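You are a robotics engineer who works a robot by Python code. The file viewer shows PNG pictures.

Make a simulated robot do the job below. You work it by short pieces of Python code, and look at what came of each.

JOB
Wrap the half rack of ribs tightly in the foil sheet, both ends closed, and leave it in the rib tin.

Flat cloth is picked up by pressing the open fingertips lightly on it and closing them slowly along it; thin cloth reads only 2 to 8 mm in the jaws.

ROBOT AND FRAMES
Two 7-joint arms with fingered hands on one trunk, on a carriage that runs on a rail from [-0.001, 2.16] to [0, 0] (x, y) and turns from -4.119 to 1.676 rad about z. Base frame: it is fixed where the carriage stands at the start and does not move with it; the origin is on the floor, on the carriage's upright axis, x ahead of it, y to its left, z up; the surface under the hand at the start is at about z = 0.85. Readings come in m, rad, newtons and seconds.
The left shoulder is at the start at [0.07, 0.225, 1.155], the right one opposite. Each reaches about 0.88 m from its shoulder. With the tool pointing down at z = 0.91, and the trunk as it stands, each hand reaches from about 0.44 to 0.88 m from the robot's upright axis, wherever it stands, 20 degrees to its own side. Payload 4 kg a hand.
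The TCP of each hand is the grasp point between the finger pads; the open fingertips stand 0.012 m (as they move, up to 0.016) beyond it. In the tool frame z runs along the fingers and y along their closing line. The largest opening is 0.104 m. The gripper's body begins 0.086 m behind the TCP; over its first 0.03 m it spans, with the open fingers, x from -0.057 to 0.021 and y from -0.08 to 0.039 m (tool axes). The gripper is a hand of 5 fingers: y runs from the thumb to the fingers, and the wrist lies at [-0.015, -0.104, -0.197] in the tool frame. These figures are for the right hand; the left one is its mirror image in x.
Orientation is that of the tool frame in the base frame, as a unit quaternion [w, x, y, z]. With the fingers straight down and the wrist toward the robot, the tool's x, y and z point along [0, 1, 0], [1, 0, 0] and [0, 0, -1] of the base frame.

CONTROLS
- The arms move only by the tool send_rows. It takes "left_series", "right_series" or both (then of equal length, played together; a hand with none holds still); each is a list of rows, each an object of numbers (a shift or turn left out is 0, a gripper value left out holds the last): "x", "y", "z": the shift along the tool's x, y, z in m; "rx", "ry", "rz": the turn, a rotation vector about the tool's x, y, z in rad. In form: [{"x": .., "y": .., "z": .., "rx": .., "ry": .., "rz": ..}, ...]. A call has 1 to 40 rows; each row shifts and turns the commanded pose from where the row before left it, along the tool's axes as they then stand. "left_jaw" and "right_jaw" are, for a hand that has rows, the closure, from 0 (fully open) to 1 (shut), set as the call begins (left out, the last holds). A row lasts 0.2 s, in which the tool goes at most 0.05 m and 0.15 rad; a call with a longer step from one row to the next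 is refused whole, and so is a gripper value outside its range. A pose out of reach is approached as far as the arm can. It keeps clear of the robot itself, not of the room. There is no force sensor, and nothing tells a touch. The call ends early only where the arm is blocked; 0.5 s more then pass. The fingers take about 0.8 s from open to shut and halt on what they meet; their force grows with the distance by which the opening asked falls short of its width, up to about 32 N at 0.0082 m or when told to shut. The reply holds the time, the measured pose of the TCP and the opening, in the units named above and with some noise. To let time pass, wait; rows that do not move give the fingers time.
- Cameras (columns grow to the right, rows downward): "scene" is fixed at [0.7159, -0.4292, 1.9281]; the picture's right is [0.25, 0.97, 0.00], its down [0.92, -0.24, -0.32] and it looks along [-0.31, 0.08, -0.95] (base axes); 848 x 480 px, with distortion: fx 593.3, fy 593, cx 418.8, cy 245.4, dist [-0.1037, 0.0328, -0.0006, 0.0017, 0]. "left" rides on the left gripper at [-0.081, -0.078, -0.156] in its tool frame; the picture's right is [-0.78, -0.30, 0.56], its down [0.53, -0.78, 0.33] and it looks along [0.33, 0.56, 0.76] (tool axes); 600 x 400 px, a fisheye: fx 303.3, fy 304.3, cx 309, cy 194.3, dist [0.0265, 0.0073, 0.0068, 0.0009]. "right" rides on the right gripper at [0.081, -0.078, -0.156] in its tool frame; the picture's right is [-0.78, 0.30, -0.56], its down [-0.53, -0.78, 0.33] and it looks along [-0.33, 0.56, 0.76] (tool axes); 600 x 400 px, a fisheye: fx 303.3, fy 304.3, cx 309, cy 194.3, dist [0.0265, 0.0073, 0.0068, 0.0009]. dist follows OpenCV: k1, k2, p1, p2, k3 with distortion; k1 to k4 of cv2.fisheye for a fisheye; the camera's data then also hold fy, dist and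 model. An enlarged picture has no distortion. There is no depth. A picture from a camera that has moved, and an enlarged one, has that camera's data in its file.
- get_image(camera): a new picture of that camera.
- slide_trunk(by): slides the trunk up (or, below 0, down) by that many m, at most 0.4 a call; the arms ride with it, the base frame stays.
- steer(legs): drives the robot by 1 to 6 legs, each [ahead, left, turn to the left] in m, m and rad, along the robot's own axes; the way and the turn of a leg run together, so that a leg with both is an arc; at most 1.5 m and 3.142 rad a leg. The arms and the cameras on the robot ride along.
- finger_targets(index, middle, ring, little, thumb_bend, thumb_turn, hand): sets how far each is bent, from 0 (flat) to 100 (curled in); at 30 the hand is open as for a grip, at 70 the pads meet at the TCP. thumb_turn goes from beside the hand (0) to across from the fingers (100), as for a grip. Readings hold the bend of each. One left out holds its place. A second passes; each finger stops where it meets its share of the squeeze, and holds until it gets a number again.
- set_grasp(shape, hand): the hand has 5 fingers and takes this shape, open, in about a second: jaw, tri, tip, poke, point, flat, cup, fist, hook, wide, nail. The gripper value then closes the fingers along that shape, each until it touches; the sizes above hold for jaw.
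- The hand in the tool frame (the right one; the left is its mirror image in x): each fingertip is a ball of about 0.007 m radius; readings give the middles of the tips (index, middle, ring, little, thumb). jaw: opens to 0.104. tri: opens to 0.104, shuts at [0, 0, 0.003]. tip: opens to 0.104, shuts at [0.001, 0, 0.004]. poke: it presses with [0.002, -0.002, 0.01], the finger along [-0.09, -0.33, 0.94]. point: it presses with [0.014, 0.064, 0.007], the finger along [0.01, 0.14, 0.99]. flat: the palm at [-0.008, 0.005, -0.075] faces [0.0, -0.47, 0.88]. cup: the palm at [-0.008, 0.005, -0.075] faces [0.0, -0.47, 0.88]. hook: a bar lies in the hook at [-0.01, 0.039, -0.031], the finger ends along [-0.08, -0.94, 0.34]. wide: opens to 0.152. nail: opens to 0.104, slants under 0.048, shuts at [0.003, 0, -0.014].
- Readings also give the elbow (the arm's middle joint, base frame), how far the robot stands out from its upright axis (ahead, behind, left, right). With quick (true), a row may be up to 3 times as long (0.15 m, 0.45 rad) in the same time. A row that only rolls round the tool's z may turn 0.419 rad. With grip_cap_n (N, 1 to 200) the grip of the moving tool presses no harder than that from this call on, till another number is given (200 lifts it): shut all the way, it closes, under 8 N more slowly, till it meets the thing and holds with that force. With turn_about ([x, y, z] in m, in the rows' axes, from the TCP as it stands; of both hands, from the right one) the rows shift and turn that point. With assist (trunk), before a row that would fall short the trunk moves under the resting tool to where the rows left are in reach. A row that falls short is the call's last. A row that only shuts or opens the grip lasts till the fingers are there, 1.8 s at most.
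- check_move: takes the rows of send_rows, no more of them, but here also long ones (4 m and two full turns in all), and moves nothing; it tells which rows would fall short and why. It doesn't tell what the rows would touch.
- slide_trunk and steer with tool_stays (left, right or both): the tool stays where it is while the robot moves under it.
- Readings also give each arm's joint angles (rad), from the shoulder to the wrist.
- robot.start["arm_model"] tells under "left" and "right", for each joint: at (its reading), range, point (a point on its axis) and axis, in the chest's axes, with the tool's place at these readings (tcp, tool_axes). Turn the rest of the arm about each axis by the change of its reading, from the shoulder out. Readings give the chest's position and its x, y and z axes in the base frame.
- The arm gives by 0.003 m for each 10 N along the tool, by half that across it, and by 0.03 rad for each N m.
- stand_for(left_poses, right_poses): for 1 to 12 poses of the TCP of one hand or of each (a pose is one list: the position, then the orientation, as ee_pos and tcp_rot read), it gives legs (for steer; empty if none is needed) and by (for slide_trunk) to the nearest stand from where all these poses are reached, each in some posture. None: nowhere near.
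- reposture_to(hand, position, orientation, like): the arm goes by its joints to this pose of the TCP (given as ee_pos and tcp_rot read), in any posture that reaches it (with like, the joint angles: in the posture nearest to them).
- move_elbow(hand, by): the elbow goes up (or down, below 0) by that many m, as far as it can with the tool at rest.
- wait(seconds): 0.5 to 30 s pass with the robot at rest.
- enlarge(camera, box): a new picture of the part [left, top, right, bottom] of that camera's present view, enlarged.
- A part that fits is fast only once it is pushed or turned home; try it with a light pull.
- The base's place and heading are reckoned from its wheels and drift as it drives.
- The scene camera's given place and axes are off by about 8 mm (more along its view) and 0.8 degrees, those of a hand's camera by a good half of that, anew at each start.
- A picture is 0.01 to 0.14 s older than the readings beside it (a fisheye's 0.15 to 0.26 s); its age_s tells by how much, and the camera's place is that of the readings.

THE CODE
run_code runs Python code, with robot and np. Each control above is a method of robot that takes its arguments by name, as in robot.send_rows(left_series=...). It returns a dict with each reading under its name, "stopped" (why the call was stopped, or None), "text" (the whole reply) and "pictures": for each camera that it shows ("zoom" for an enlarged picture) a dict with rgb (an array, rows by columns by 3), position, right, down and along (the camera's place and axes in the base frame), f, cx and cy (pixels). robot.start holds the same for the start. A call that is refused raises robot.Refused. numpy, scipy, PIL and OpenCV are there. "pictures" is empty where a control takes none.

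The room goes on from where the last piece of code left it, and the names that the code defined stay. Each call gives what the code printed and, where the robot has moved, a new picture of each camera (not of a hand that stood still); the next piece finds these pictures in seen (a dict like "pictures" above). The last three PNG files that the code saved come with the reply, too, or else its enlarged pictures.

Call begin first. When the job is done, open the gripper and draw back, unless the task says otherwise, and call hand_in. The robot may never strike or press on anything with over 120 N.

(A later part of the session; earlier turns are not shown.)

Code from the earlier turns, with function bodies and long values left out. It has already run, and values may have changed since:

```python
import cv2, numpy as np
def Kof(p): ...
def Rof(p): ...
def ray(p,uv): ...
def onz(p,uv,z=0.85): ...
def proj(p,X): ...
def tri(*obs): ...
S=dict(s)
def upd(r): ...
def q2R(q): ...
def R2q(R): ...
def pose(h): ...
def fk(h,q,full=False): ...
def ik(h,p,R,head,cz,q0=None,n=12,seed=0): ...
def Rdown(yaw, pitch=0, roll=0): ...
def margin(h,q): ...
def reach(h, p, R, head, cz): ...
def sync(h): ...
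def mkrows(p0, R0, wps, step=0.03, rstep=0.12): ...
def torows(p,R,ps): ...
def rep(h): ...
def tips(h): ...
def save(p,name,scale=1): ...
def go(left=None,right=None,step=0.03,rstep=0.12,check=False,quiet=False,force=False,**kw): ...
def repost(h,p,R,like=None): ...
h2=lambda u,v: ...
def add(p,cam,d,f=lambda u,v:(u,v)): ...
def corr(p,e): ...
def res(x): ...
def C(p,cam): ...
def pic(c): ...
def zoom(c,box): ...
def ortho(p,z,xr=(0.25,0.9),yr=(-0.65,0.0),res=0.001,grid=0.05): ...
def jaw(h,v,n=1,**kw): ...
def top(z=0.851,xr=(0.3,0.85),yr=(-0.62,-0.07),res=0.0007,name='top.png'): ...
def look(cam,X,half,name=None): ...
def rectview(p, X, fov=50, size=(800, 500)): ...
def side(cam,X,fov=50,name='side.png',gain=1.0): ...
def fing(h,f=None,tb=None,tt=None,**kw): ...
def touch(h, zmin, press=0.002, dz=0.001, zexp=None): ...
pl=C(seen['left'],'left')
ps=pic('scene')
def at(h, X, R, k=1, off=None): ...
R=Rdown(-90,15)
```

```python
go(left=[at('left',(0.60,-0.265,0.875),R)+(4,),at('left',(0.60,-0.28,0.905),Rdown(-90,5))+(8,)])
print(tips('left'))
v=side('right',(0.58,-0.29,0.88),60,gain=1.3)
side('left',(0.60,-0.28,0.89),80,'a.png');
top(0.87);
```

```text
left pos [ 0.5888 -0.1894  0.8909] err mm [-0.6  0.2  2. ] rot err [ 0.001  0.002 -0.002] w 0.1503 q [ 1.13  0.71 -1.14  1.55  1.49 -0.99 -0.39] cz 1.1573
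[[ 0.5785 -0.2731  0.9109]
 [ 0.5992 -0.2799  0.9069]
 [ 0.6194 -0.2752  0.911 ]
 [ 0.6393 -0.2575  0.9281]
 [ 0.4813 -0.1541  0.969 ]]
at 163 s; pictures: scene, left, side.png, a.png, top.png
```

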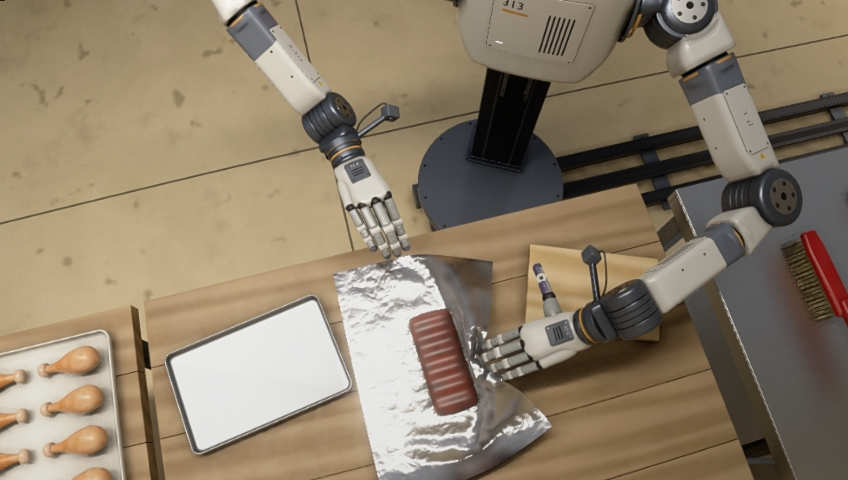

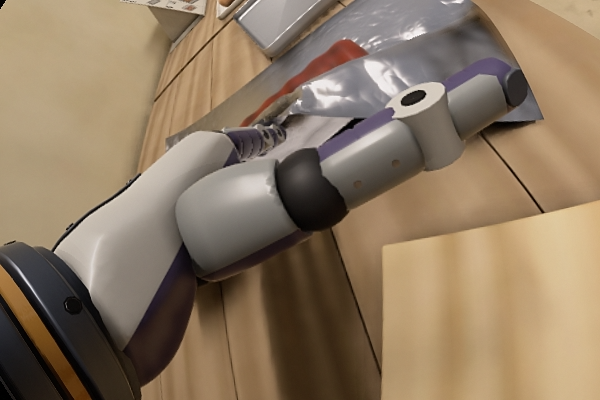

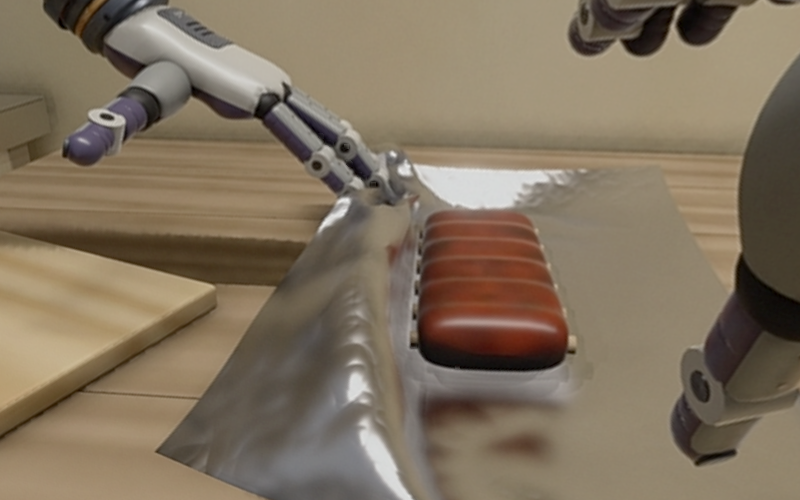

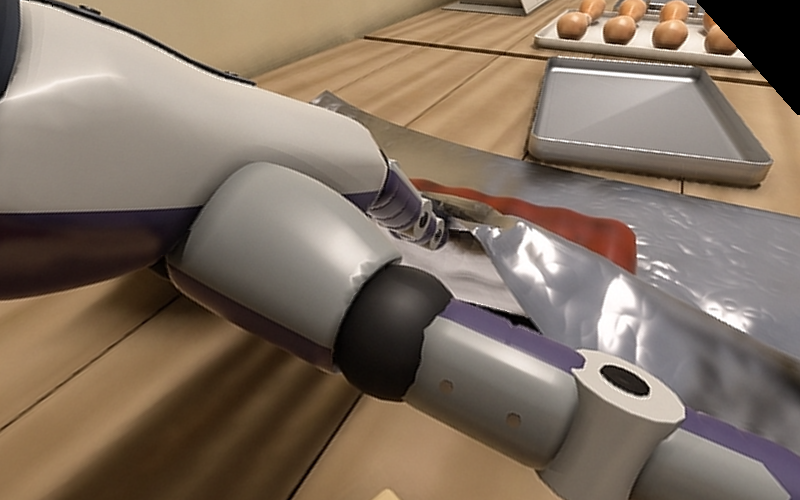

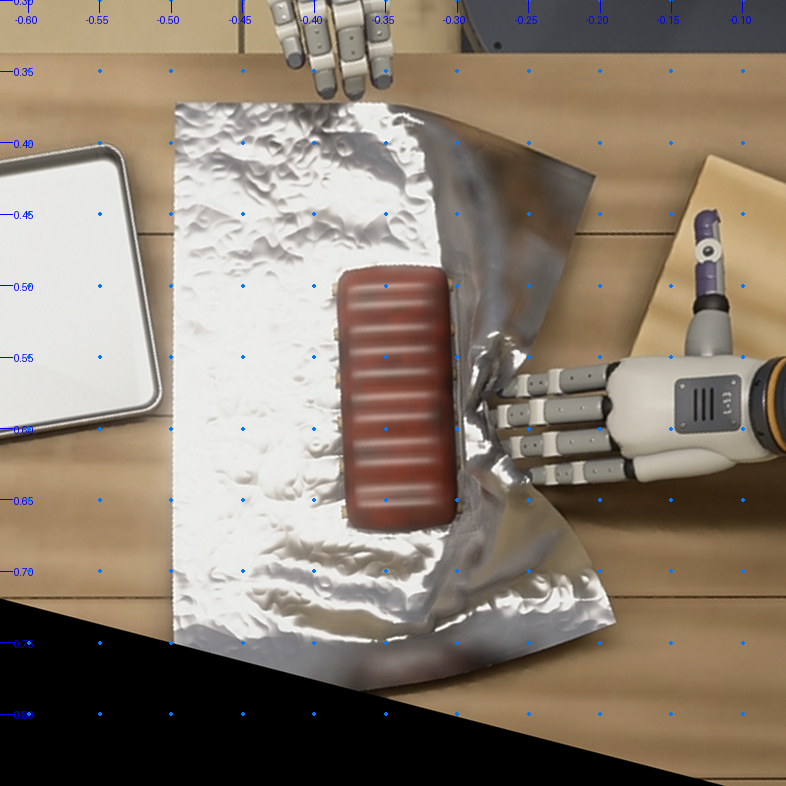

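```python
R=Rdown(-90,10)
go(left=[at('left',(0.595,-0.268,0.885),R)+(4,),at('left',(0.54,-0.255,0.878),R)+(6,),at('left',(0.48,-0.245,0.885),R)+(6,)])
side('right',(0.55,-0.29,0.88),65,'a.png',gain=1.3)
go(left=[at('left',(0.465,-0.25,0.912),R)+(5,),at('left',(0.46,-0.278,0.935),R)+(6,)])
v=side('right',(0.55,-0.29,0.89),65,gain=1.3)
top(0.87);
```

```text
left pos [ 0.4696 -0.1545  0.8622] err mm [0.2 1.8 1.2] rot err [ 0.002  0.002 -0.   ] w 0.1503 q [ 0.92  0.9  -1.16  2.03  1.21 -0.81 -0.06] cz 1.1575
left pos [ 0.4499 -0.1899  0.9126] err mm [ 0.5 -0.6  1.6] rot err [ 0.004  0.002 -0.   ] w 0.1502 q [ 1.02  0.79 -1.13  2.06  1.18 -0.95  0.09] cz 1.1575
at 170 s; pictures: scene, left, a.png, side.png, top.png
```

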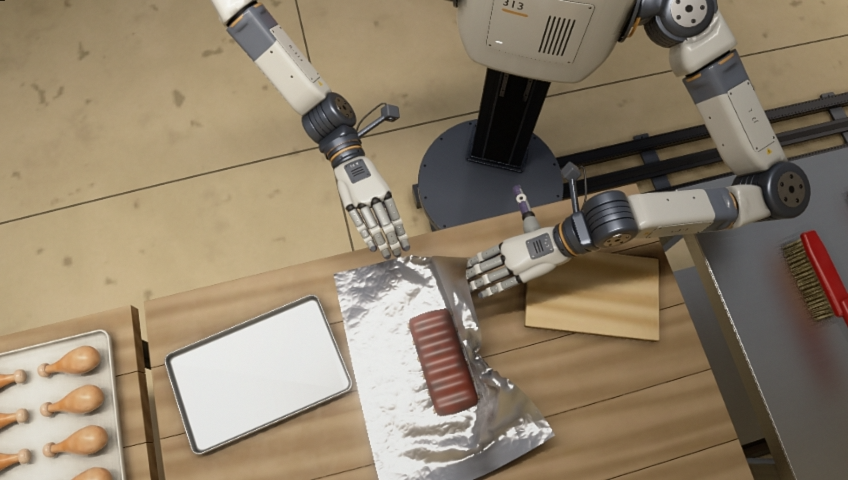

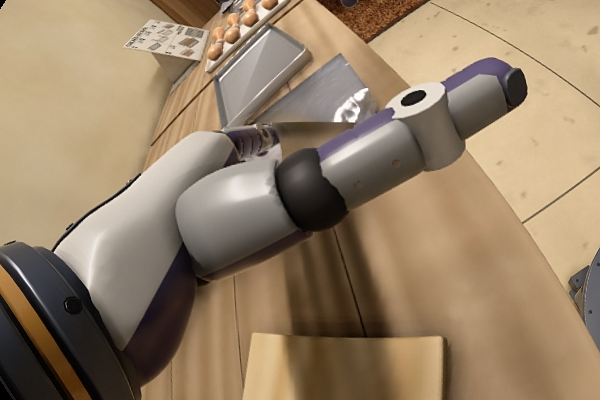

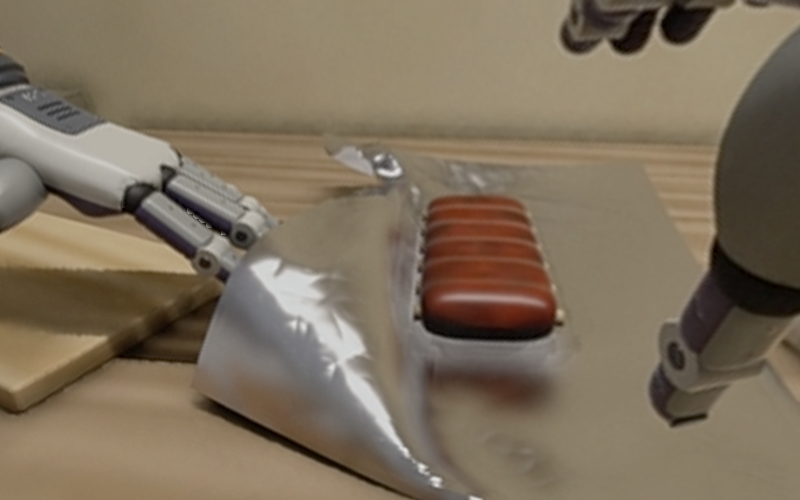

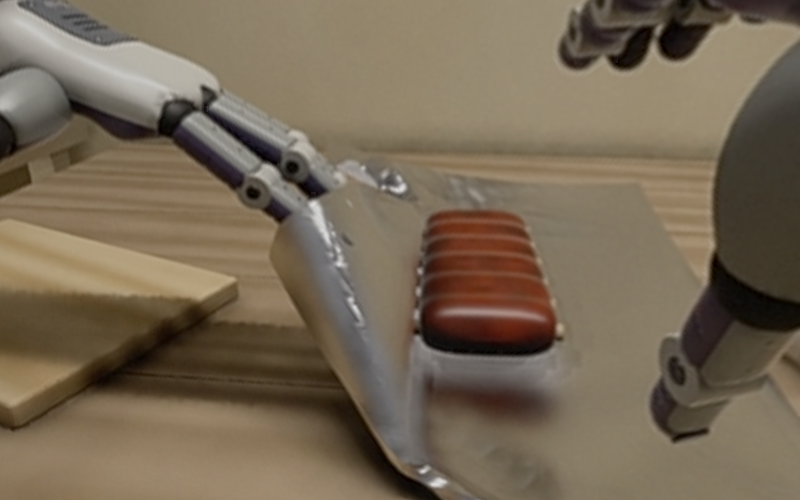

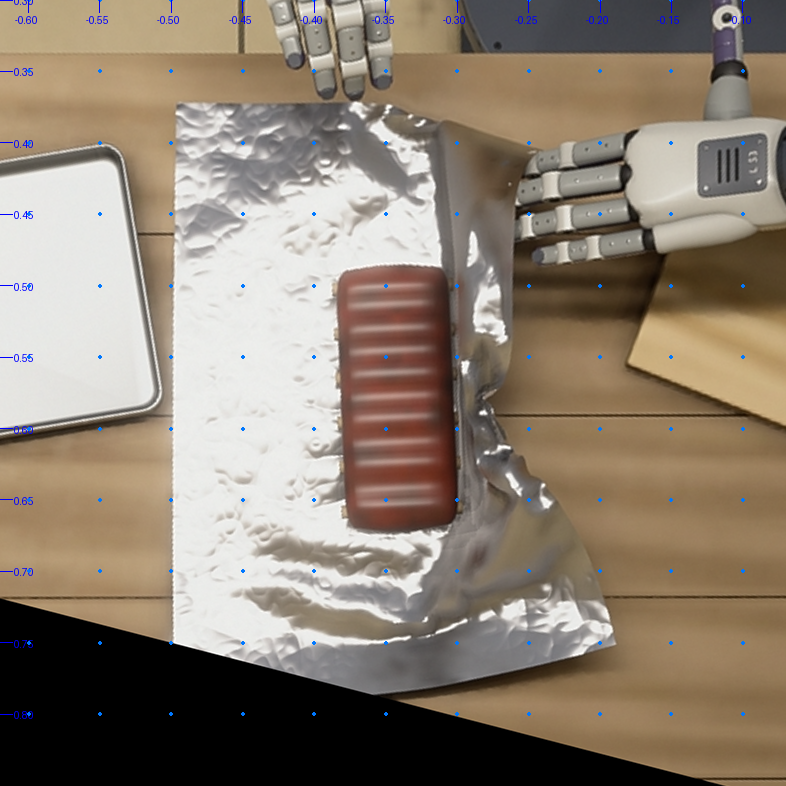

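```python
go(left=[at('left',(0.435,-0.283,0.94),R)+(3,),at('left',(0.425,-0.305,0.952),R)+(5,)])
side('right',(0.55,-0.29,0.89),65,'a.png',gain=1.3)
R=Rdown(-80,12)
go(left=[at('left',(0.44,-0.22,0.93),Rdown(-90,10)),at('left',(0.62,-0.15,0.92),R),at('left',(0.68,-0.165,0.861),R)+(5,)])
side('left',(0.68,-0.28,0.88),80,'b.png');
side('right',(0.55,-0.29,0.89),65,gain=1.3);
```

```text
left pos [ 0.4151 -0.2164  0.9281] err mm [ 0.7 -0.1  0.1] rot err [ 0.004  0.002 -0.   ] w 0.1503 q [ 1.06  0.7  -1.16  2.11  1.08 -1.02  0.25] cz 1.1591
left pos [ 0.6559 -0.0817  0.8349] err mm [ 1.6 -1.3  0.9] rot err [-0.004  0.003 -0.006] w 0.1503 q [ 0.9   0.94 -1.04  1.49  1.69 -0.76 -0.67] cz 1.1591
at 175 s; pictures: scene, left, a.png, b.png, side.png
```

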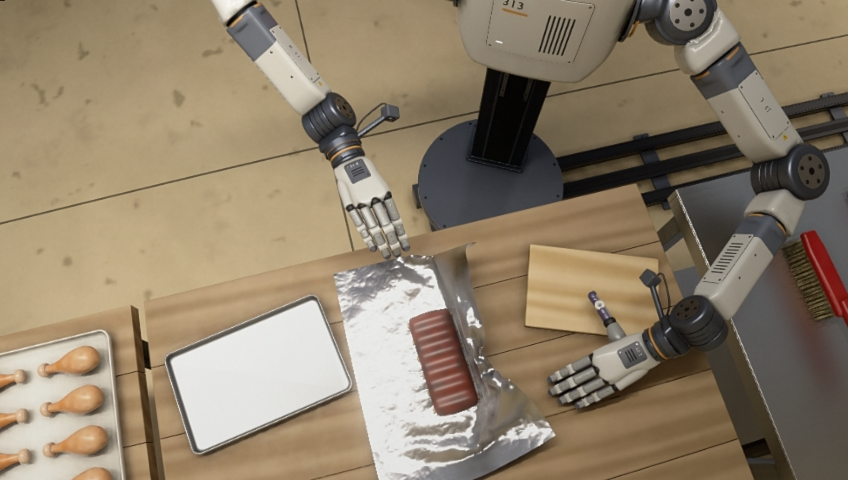

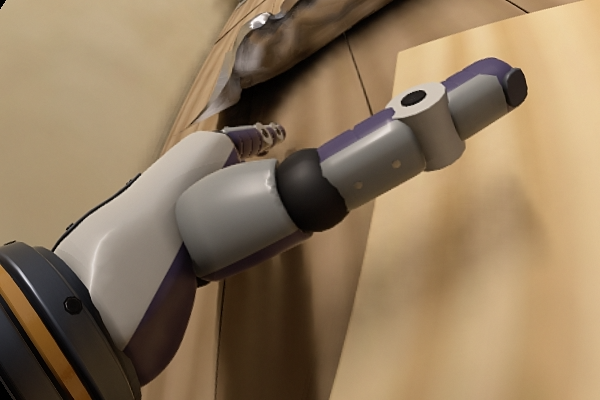

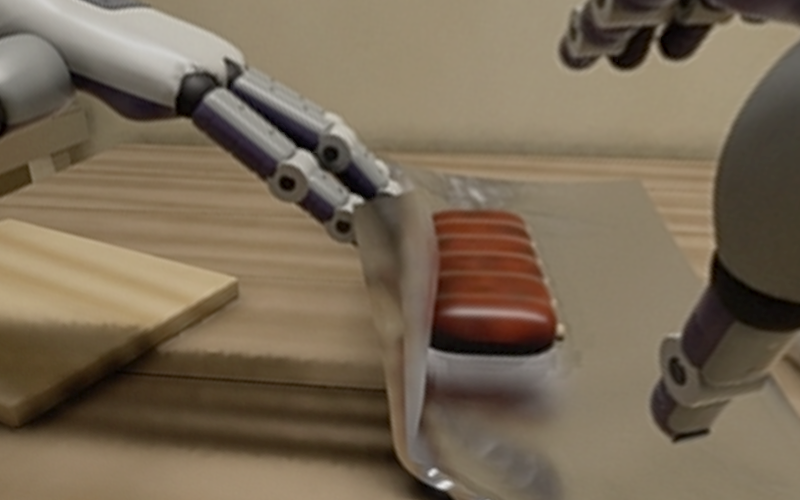

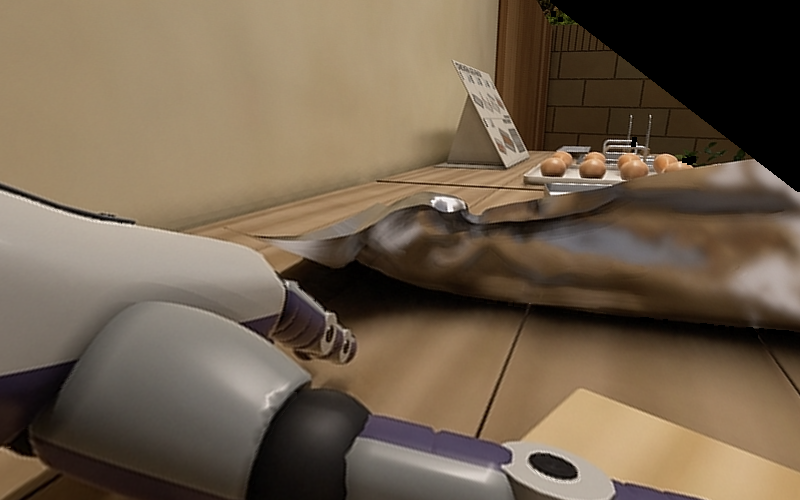

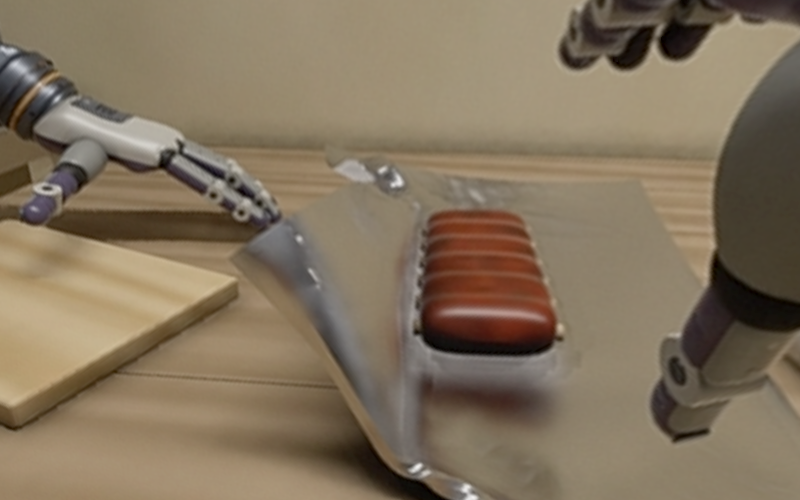

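```python
go(left=[at('left',(0.70,-0.235,0.872),R)+(6,),at('left',(0.705,-0.255,0.905),R)+(6,),at('left',(0.71,-0.285,0.93),R)+(6,),at('left',(0.71,-0.31,0.938),R)+(4,)])
side('right',(0.55,-0.29,0.89),65,gain=1.3);top(0.87);
```

```text
left pos [ 0.6832 -0.2254  0.9135] err mm [-1.1 -0.   2.5] rot err [-0.004 -0.    -0.003] w 0.1503 q [ 1.19  0.57 -1.1   1.2   1.55 -0.89 -0.49] cz 1.1591
at 180 s; pictures: scene, left, side.png, top.png
```

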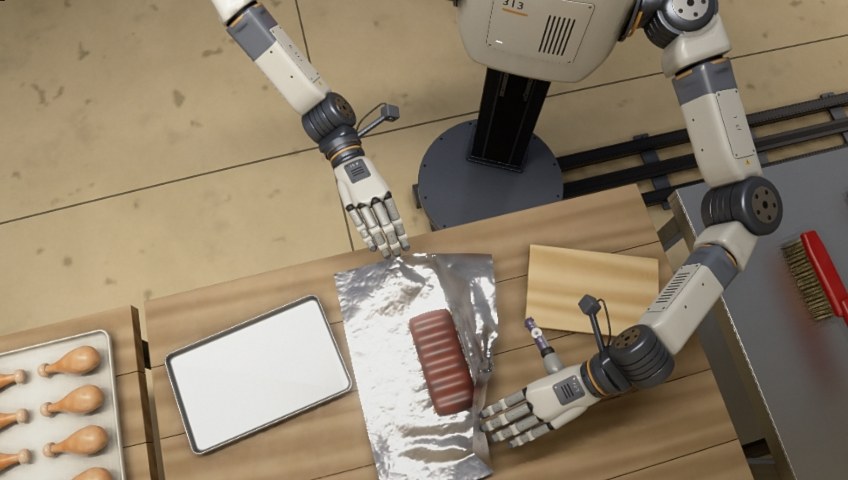

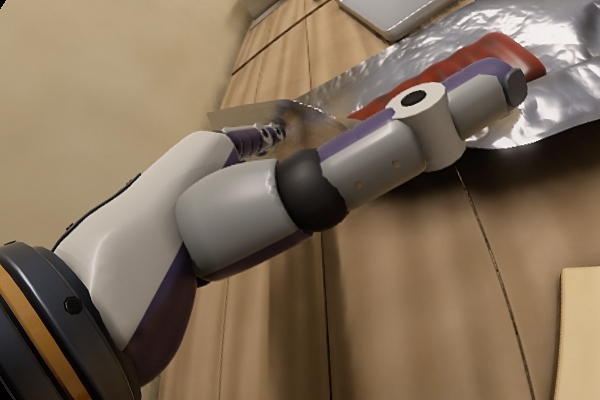

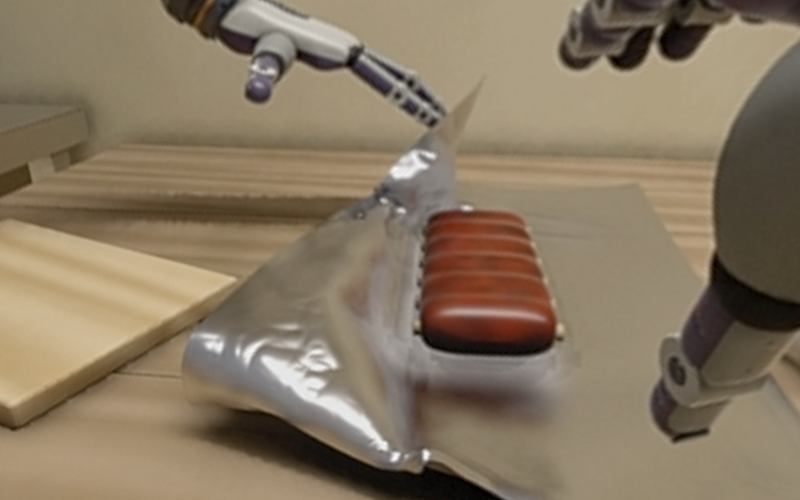

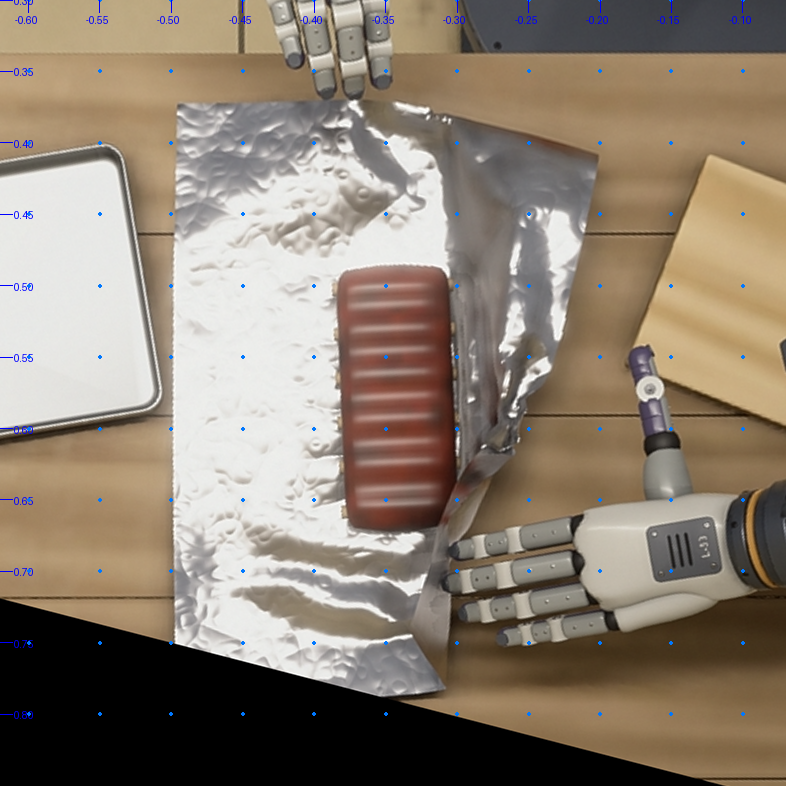

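```python
pr=C(seen['right'],'right'); ps=pic('scene'); pl=C(seen['left'],'left')
v=side('right',(0.45,-0.27,0.87),65,gain=1.3)
fing('right',10,30,0); fing('right',10,30,0); fing('right',10,30,0); print(S['right_fingertips'])
for X,Rr in (((0.36,-0.24,0.86),Rdown(-15,15)),((0.45,-0.24,0.87),Rdown(-15,15)),((0.46,-0.36,0.92),Rdown(-15,15))):
    pp_,_=at('right',X,Rr); print(X)
    for q in ik('right',pp_,Rr,-0.498,1.159,n=8):
        _,_,pp,_=fk('right',q,True); print('  ',np.round(q,2),'m %.2f'%margin('right',q),'elbow z %.2f'%(pp[3][2]+1.156))
Rr=Rdown(-15,15)
go(right=[at('right',(0.33,-0.26,0.95),Rr),at('right',(0.36,-0.24,0.86),Rr),at('right',(0.45,-0.24,0.87),Rr),at('right',(0.46,-0.36,0.92),Rr)],check=True)
save(v,'side.png')
```

```text
[[0.0098, 0.0858, -0.0142], [-0.011, 0.092, -0.0077], [-0.0307, 0.0873, -0.0125], [-0.0493, 0.0705, -0.0297], [0.1079, -0.0283, -0.0802]]
(0.36, -0.24, 0.86)
(0.45, -0.24, 0.87)
   [ 1.03  0.5  -1.67  2.28  0.07 -1.59  1.52] m 0.23 elbow z 1.00
   [-0.21 -0.22 -0.54  2.28 -0.41 -1.28  0.04] m 0.18 elbow z 0.83
   [-0.27 -0.34 -0.48  2.28 -0.42 -1.22 -0.09] m 0.06 elbow z 0.85
(0.46, -0.36, 0.92)
   [ 0.86  0.82 -1.2   2.31  0.29 -1.34  1.15] m 0.20 elbow z 1.00
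   [ 1.28  0.86 -1.66  2.31 -2.82  1.25 -1.7 ] m 0.04 elbow z 1.09
   [ 0.14  0.07 -0.3   2.31  0.03 -1.52  0.11] m 0.20 elbow z 0.82
   [ 0.06 -0.37 -0.07  2.31 -0.12 -1.5  -0.36] m 0.03 elbow z 0.84
right hand would fall short: row 3, 4, 5, 6, 7, 11, 14, 15 (row 3: joint 4 at its end (1 is at the shoulder); short by 0.029 m and 0.105 rad; another posture of the arm reaches the last pose; with assist the robot looks for a place from which the rows are in reach)
right fingertips at the last pose, as now bent (base frame): [[0.457, -0.337, 0.924], [0.459, -0.36, 0.92], [0.448, -0.377, 0.924], [0.424, -0.39, 0.936], [0.36, -0.21, 0.959]]
at 183 s; pictures: scene, right, side.png
```

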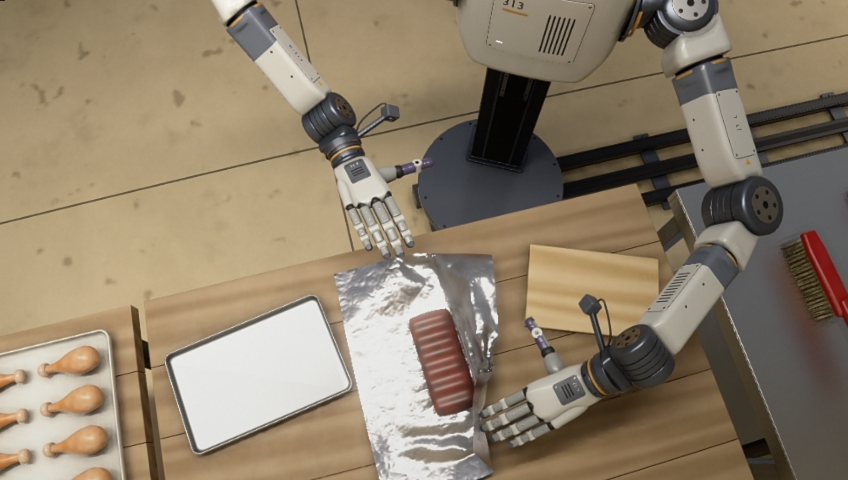

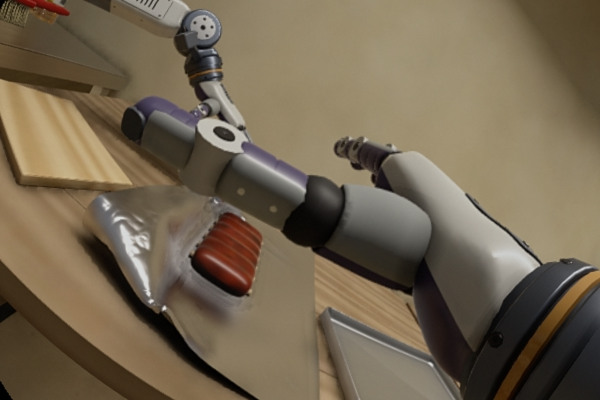

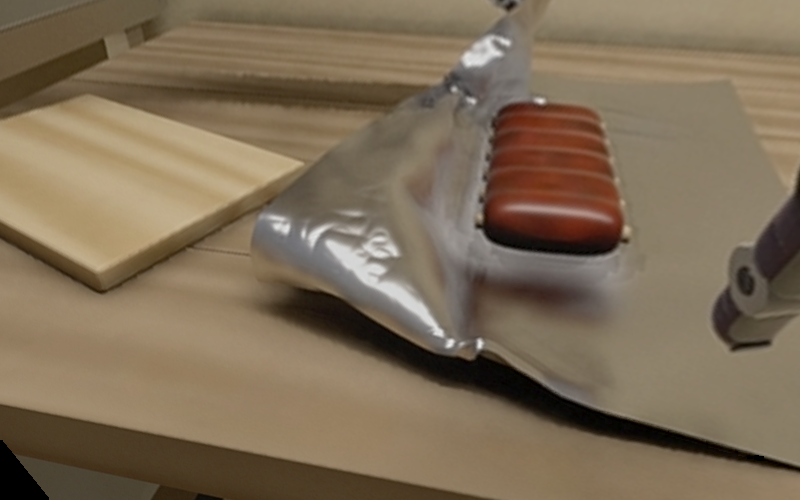

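```python
print(tri((v,(256,278)),(ps,(493,255))))
print(tri((v,(475,355)),(ps,(420,254))))
for yaw,pt in ((-45,0),(-30,-10),(-15,-15),(-60,0)):
    Rr=Rdown(yaw,pt); print(yaw,pt)
    for X in ((0.37,-0.2,0.865),(0.44,-0.245,0.87),(0.45,-0.36,0.93)):
        pp_,_=at('right',X,Rr)
        qs=ik('right',pp_,Rr,-0.498,1.159,n=10); qs.sort(key=lambda q:-margin('right',q))
        for q in qs[:2]:
            _,_,pp,_=fk('right',q,True); print('  ',X,np.round(q,2),'m %.2f'%margin('right',q),'elbow z %.2f'%(pp[3][2]+1.156))
    go(right=[at('right',(0.45,-0.38,1.0),Rdown(0,pt)),at('right',(0.40,-0.22,0.98),Rr),at('right',(0.37,-0.2,0.865),Rr),at('right',(0.44,-0.245,0.87),Rr),at('right',(0.45,-0.36,0.93),Rr)],check=True)
```

```text
(array([ 0.4122, -0.2024,  0.8689]), [0.0043, 0.0043])
(array([ 0.3757, -0.3244,  0.873 ]), [0.0067, 0.0067])
-45 0
   (0.37, -0.2, 0.865) [ 1.65 -0.07 -1.99  2.19 -2.09  1.74 -0.54] m 0.27 elbow z 1.18
   (0.37, -0.2, 0.865) [-0.18 -0.37 -0.92  2.19 -0.99 -1.82  0.61] m 0.03 elbow z 0.85
   (0.44, -0.245, 0.87) [ 1.81  0.01 -2.08  2.05 -2.06  1.47 -0.71] m 0.41 elbow z 1.23
   (0.44, -0.245, 0.87) [ 1.21  0.18 -1.59  2.04  0.63 -1.98  1.99] m 0.03 elbow z 1.03
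   (0.45, -0.36, 0.93) [ 1.89  0.4  -2.03  2.13 -2.09  1.43 -1.04] m 0.39 elbow z 1.25
   (0.45, -0.36, 0.93) [ 1.13  0.45 -1.25  2.13  0.6  -1.98  1.61] m 0.03 elbow z 1.03
right hand would fall short: row 11, 12, 13, 14, 15, 16, 17, 18, 19, 20, 21, 22, 23 (row 11: joint 1, 2 at its end (1 is at the shoulder); short by 0.003 m and 0.017 rad; another posture of the arm reaches the last pose; with assist the robot looks for a place from which the rows are in reach)
right fingertips at the last pose, as now bent (base frame): [[0.46, -0.34, 0.936], [0.449, -0.359, 0.93], [0.432, -0.37, 0.935], [0.407, -0.372, 0.952], [0.449, -0.19, 1.002]]
-30 -10
   (0.37, -0.2, 0.865) [ 1.55  0.21 -1.83  2.31 -2.16  1.65 -0.98] m 0.20 elbow z 1.14
   (0.37, -0.2, 0.865) [ 1.14  0.25 -1.52  2.31 -2.39  1.98 -1.26] m 0.03 elbow z 1.02
   (0.44, -0.245, 0.87) [ 1.69  0.29 -1.9   2.12 -2.09  1.41 -1.18] m 0.39 elbow z 1.19
   (0.44, -0.245, 0.87) [ 1.08  0.32 -1.34  2.12  0.7  -1.89  1.57] m 0.12 elbow z 1.01
   (0.45, -0.36, 0.93) [ 1.76  0.64 -1.81  2.12 -1.98  1.37 -1.57] m 0.40 elbow z 1.20
   (0.45, -0.36, 0.93) [ 1.08  0.55 -1.05  2.12  0.83 -1.87  1.25] m 0.14 elbow z 1.02
right hand would fall short: row 14, 15, 16, 18, 19, 20, 21, 23, 24 (row 14: joint 1, 2 at its end (1 is at the shoulder); short by 0.024 m and 0.052 rad; another posture of the arm reaches the last pose; with assist the robot looks for a place from which the rows are in reach)
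right fingertips at the last pose, as now bent (base frame): [[0.455, -0.338, 0.937], [0.449, -0.359, 0.93], [0.436, -0.374, 0.936], [0.415, -0.384, 0.956], [0.417, -0.203, 1.022]]
-15 -15
   (0.37, -0.2, 0.865) [ 1.51  0.39 -1.75  2.35 -2.13  1.54 -1.38] m 0.16 elbow z 1.13
   (0.37, -0.2, 0.865) [ 0.93  0.35 -1.26  2.35 -2.41  1.98 -1.75] m 0.03 elbow z 0.97
   (0.44, -0.245, 0.87) [ 1.6   0.45 -1.78  2.14 -2.05  1.36 -1.61] m 0.38 elbow z 1.16
   (0.44, -0.245, 0.87) [ 0.98  0.4  -1.16  2.14  0.78 -1.84  1.18] m 0.17 elbow z 0.99
   (0.45, -0.36, 0.93) [ 1.64  0.75 -1.64  2.07 -1.88  1.35 -2.02] m 0.44 elbow z 1.17
   (0.45, -0.36, 0.93) [ 1.05  0.61 -0.94  2.07 -2.16  1.81 -2.23] m 0.20 elbow z 1.02
right hand would fall short: row 15, 16, 18, 19, 20, 21, 24 (row 15: joint 1, 2 at its end (1 is at the shoulder); short by 0.022 m and 0.035 rad; another posture of the arm reaches the last pose; with assist the robot looks for a place from which the rows are in reach)
right fingertips at the last pose, as now bent (base frame): [[0.451, -0.338, 0.937], [0.449, -0.36, 0.93], [0.441, -0.378, 0.936], [0.425, -0.393, 0.957], [0.386, -0.219, 1.03]]
-60 0
   (0.37, -0.2, 0.865) [ 1.98 -0.32 -2.13  2.02 -1.7   1.41 -0.3 ] m 0.08 elbow z 1.27
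   (0.37, -0.2, 0.865) [ 1.46 -0.09 -1.84  2.02  1.07 -1.97  2.66] m 0.04 elbow z 1.11
   (0.44, -0.245, 0.87) [ 2.07 -0.29 -2.27  1.87 -1.66  1.2  -0.52] m 0.11 elbow z 1.30
   (0.44, -0.245, 0.87) [ 1.35  0.04 -1.69  1.86  0.86 -1.98  2.31] m 0.03 elbow z 1.08
   (0.45, -0.36, 0.93) [ 2.08  0.14 -2.22  1.97 -1.8   1.31 -0.78] m 0.35 elbow z 1.31
   (0.45, -0.36, 0.93) [ 1.38  0.35 -1.5   1.97  0.83 -1.98  2.02] m 0.03 elbow z 1.09
right hand would fall short: row 11, 12, 13, 14, 15, 16, 18, 19, 20, 21, 22, 23, 24 (row 11: joint 1, 2 at its end (1 is at the shoulder); short by 0.007 m and 0.035 rad; another posture of the arm reaches the last pose; with assist the robot looks for a place from which the rows are in reach)
right fingertips at the last pose, as now bent (base frame): [[0.464, -0.344, 0.937], [0.449, -0.36, 0.931], [0.429, -0.365, 0.936], [0.405, -0.361, 0.953], [0.492, -0.196, 1.003]]
at 183 s; pictures: scene
```

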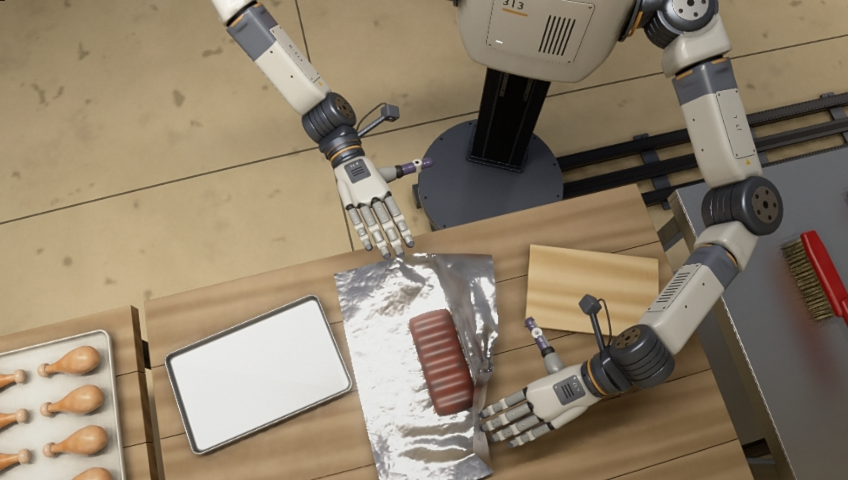

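```python
go(right=[((0.42,-0.50,1.10),Rdown(0,10))])
try:
    r=repost('right',(0.42,-0.48,1.10),Rdown(-15,-5),like=[1.7,0.9,-1.5,2.0,1.3,-1.4,1.1])
    print(S['right_elbow'])
except robot.Refused as e: print(e)
Rr=Rdown(-30,-8)
go(right=[at('right',(0.42,-0.3,1.02),Rr),at('right',(0.37,-0.22,0.95),Rr),at('right',(0.37,-0.21,0.865),Rr),at('right',(0.44,-0.245,0.87),Rr),at('right',(0.45,-0.36,0.93),Rr)],check=True);
```

```text
right pos [ 0.4224 -0.4989  1.1004] err mm [2.4 1.1 0.4] rot err [-0.001 -0.002 -0.004] w 0.1497 q [-0.46  2.56  0.26  1.77 -0.39  0.3   2.74] cz 1.1579
right pos [ 0.4202 -0.4793  1.1006] err mm [0.2 0.7 0.6] rot err [ 0.003 -0.002  0.002] w 0.1497 q [ 1.79  0.86 -1.42  1.67  1.44 -1.4   0.59] cz 1.1559
[0.0377, -0.5597, 1.2079]
every row is in reach
right fingertips at the last pose, as now bent (base frame): [[0.456, -0.339, 0.937], [0.45, -0.36, 0.93], [0.436, -0.375, 0.936], [0.415, -0.385, 0.955], [0.415, -0.202, 1.018]]
at 190 s; pictures: scene, right
```

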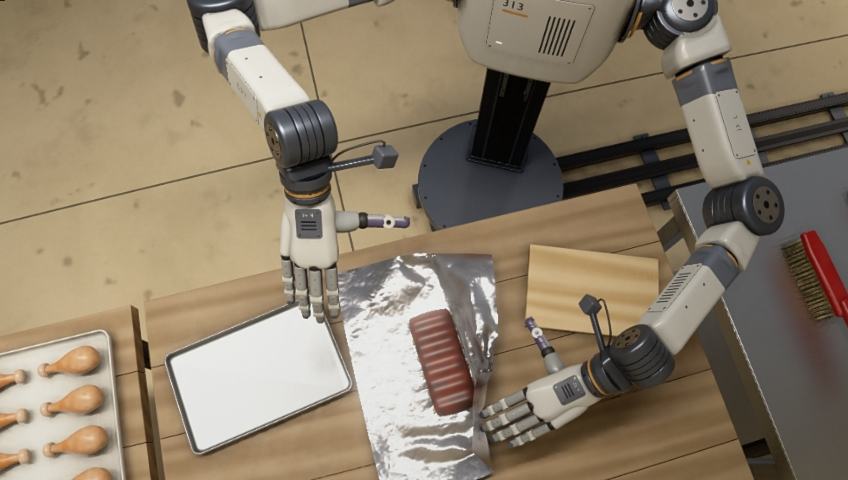

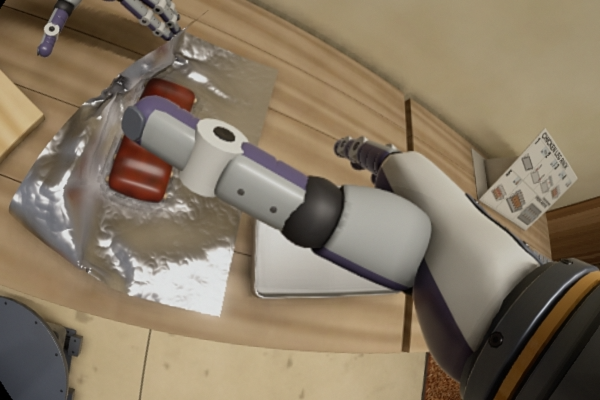

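```python
fing('right',None,0,97);fing('right',None,0,97);fing('right',None,0,97);print(S['right_bend'],S['right_fingertips'])
Rr=Rdown(-25,-6)
go(right=[at('right',(0.40,-0.3,1.02),Rr),at('right',(0.365,-0.235,0.95),Rr),at('right',(0.365,-0.235,0.861),Rr)+(6,)])
print(tips('right'))
side('right',(0.45,-0.26,0.87),70,gain=1.3);top(0.87);
```

```text
[10.0, 10.0, 10.0, 9.0, 7.0, 95.0] [[0.0098, 0.0858, -0.0142], [-0.011, 0.092, -0.0077], [-0.0307, 0.0873, -0.0125], [-0.0493, 0.0705, -0.0297], [0.0069, -0.0793, -0.0076]]
right pos [ 0.2872 -0.187   0.8638] err mm [ 1.2 -1.   0.8] rot err [-0.002  0.006 -0.003] w 0.1496 q [ 1.48  0.38 -1.86  2.41  0.79 -1.66  2.02] cz 1.1595
[[ 0.37   -0.2151  0.8685]
 [ 0.366  -0.2362  0.8615]
 [ 0.3539 -0.2523  0.8668]
 [ 0.3326 -0.2627  0.8858]
 [ 0.2196 -0.1475  0.88  ]]
at 198 s; pictures: scene, right, side.png, top.png
```

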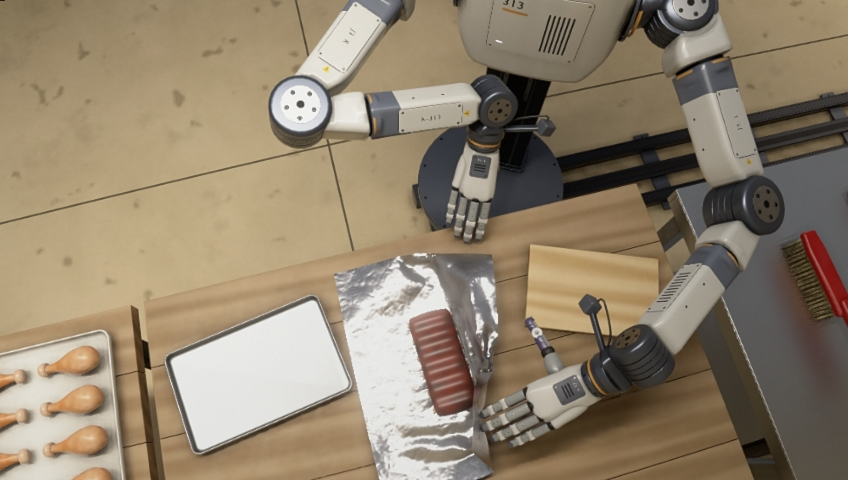

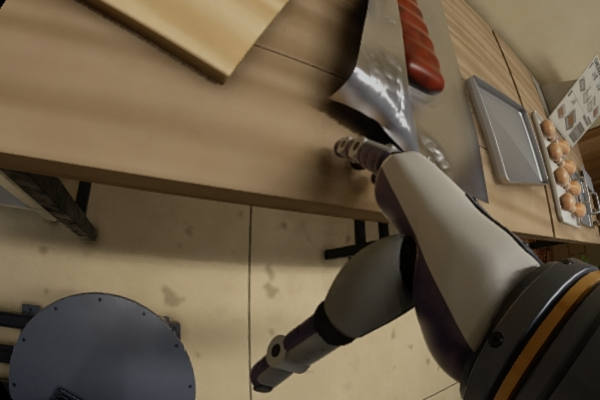

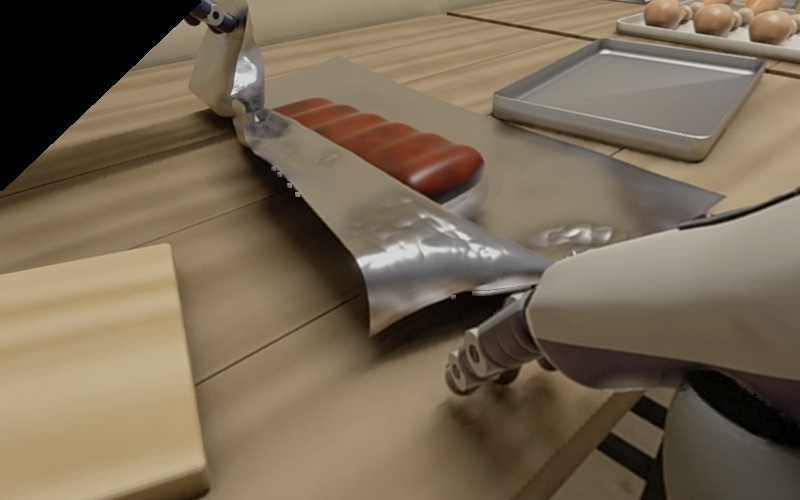

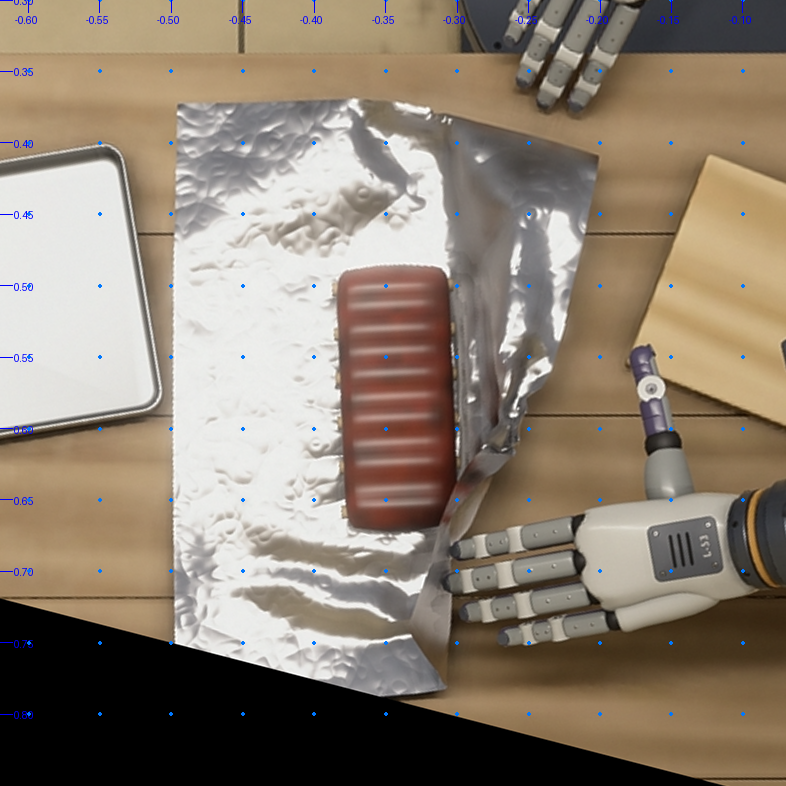

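```python
R2=Rdown(-45,0)
go(right=[at('right',(0.425,-0.245,0.861),Rr)+(6,),at('right',(0.445,-0.248,0.89),Rdown(-35,-3))+(5,),at('right',(0.45,-0.275,0.925),R2)+(6,),at('right',(0.45,-0.31,0.938),R2)+(6,)])
print(tips('right'))
side('right',(0.55,-0.30,0.9),80,gain=1.3);top(0.87);
```

```text
right pos [ 0.3927 -0.2379  0.9287] err mm [-0.  -0.7 -1.6] rot err [ 0.001 -0.002 -0.001] w 0.1496 q [ 1.67  0.34 -1.75  2.12  1.   -1.71  2.07] cz 1.1543
[[ 0.4602 -0.2917  0.943 ]
 [ 0.4499 -0.3108  0.9364]
 [ 0.4326 -0.3214  0.9412]
 [ 0.4075 -0.3227  0.9584]
 [ 0.3416 -0.1769  0.9363]]
at 203 s; pictures: scene, right, side.png, top.png
```

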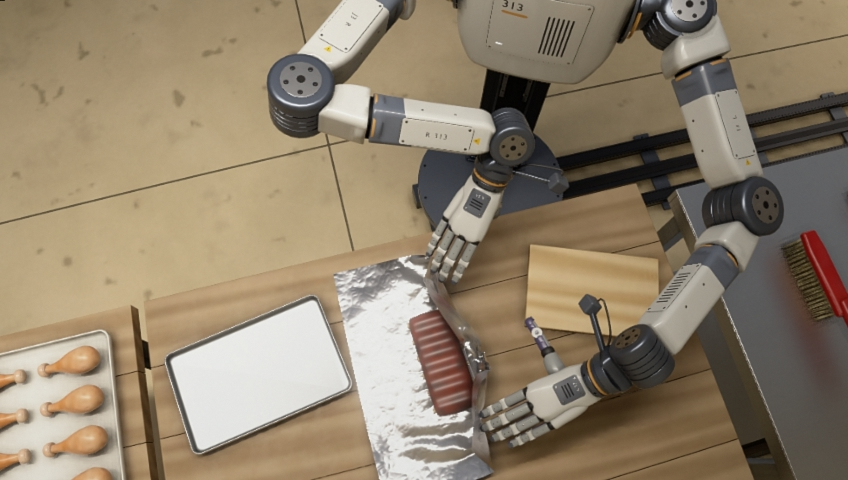

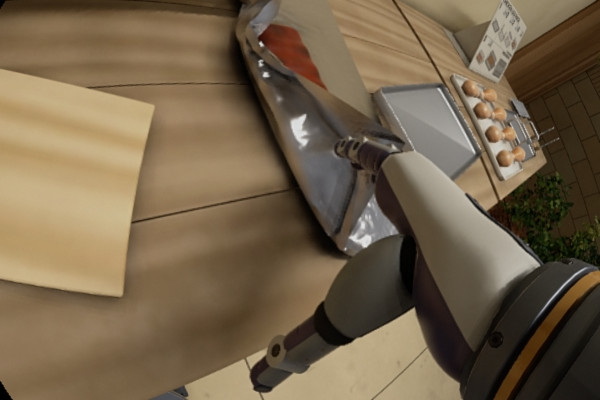

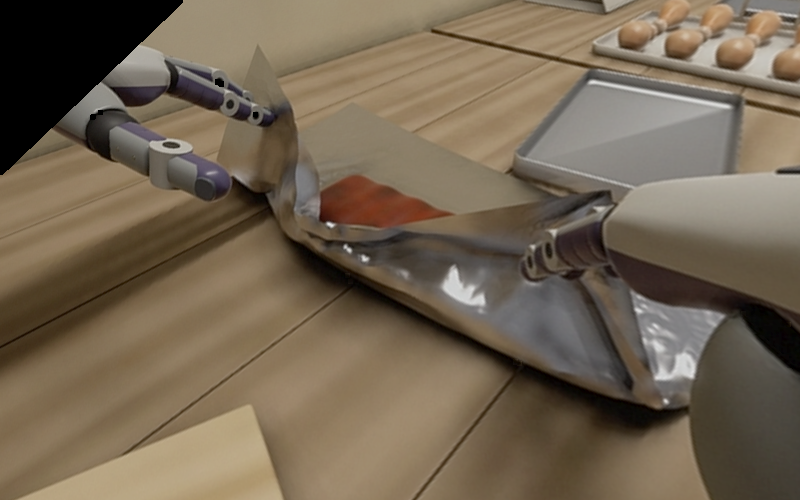

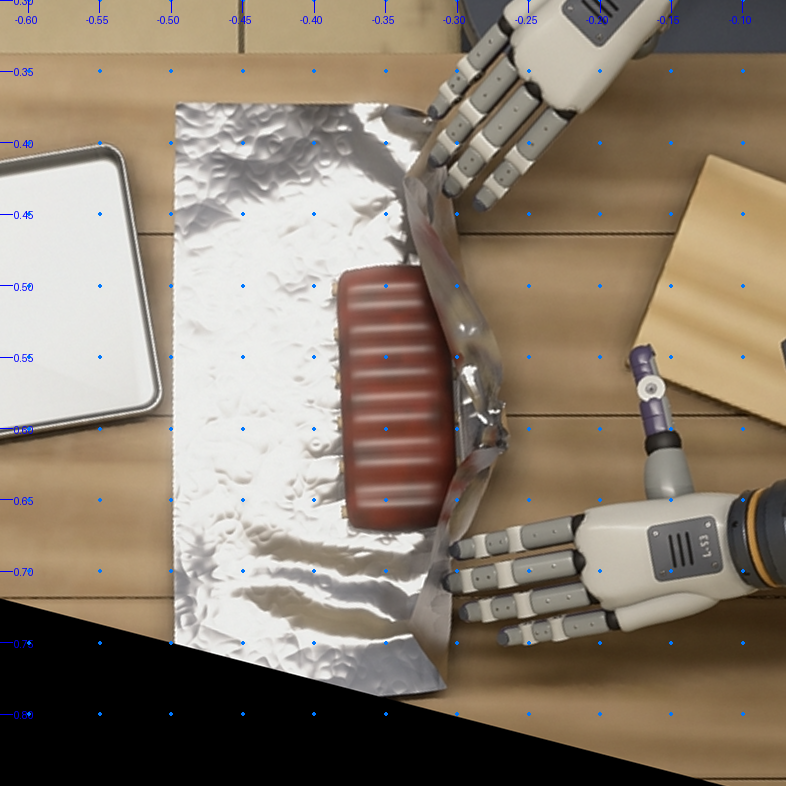

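```python
fing('left',None,0,97);fing('left',None,0,97);fing('left',None,0,97)
R=Rdown(-90,-4)
go(left=[at('left',(0.68,-0.24,0.93),R),at('left',(0.605,-0.225,0.90),R),at('left',(0.60,-0.24,0.864),R)+(4,),at('left',(0.60,-0.275,0.864),R)+(5,)])
print(tips('left'))
side('right',(0.58,-0.30,0.89),60,'a.png',gain=1.3)
go(left=[at('left',(0.60,-0.287,0.885),R)+(5,),at('left',(0.60,-0.298,0.90),R)+(4,),at('left',(0.60,-0.32,0.905),R)+(5,)])
side('right',(0.58,-0.30,0.89),60,gain=1.3);top(0.87);
```

```text
left pos [ 0.589  -0.1827  0.8642] err mm [-0.4  0.5  2. ] rot err [0.    0.002 0.006] w 0.1497 q [ 1.19  0.66 -1.25  1.49  1.44 -1.07 -0.33] cz 1.1579
[[ 0.5809 -0.2699  0.8713]
 [ 0.6002 -0.2745  0.866 ]
 [ 0.6211 -0.2691  0.8716]
 [ 0.6395 -0.2563  0.89  ]
 [ 0.5815 -0.1037  0.8769]]
left pos [ 0.5896 -0.2277  0.9047] err mm [0.2 0.5 1.5] rot err [0.    0.002 0.006] w 0.1497 q [ 1.27  0.53 -1.23  1.4   1.44 -1.14 -0.3 ] cz 1.1579
at 214 s; pictures: scene, left, a.png, side.png, top.png
```

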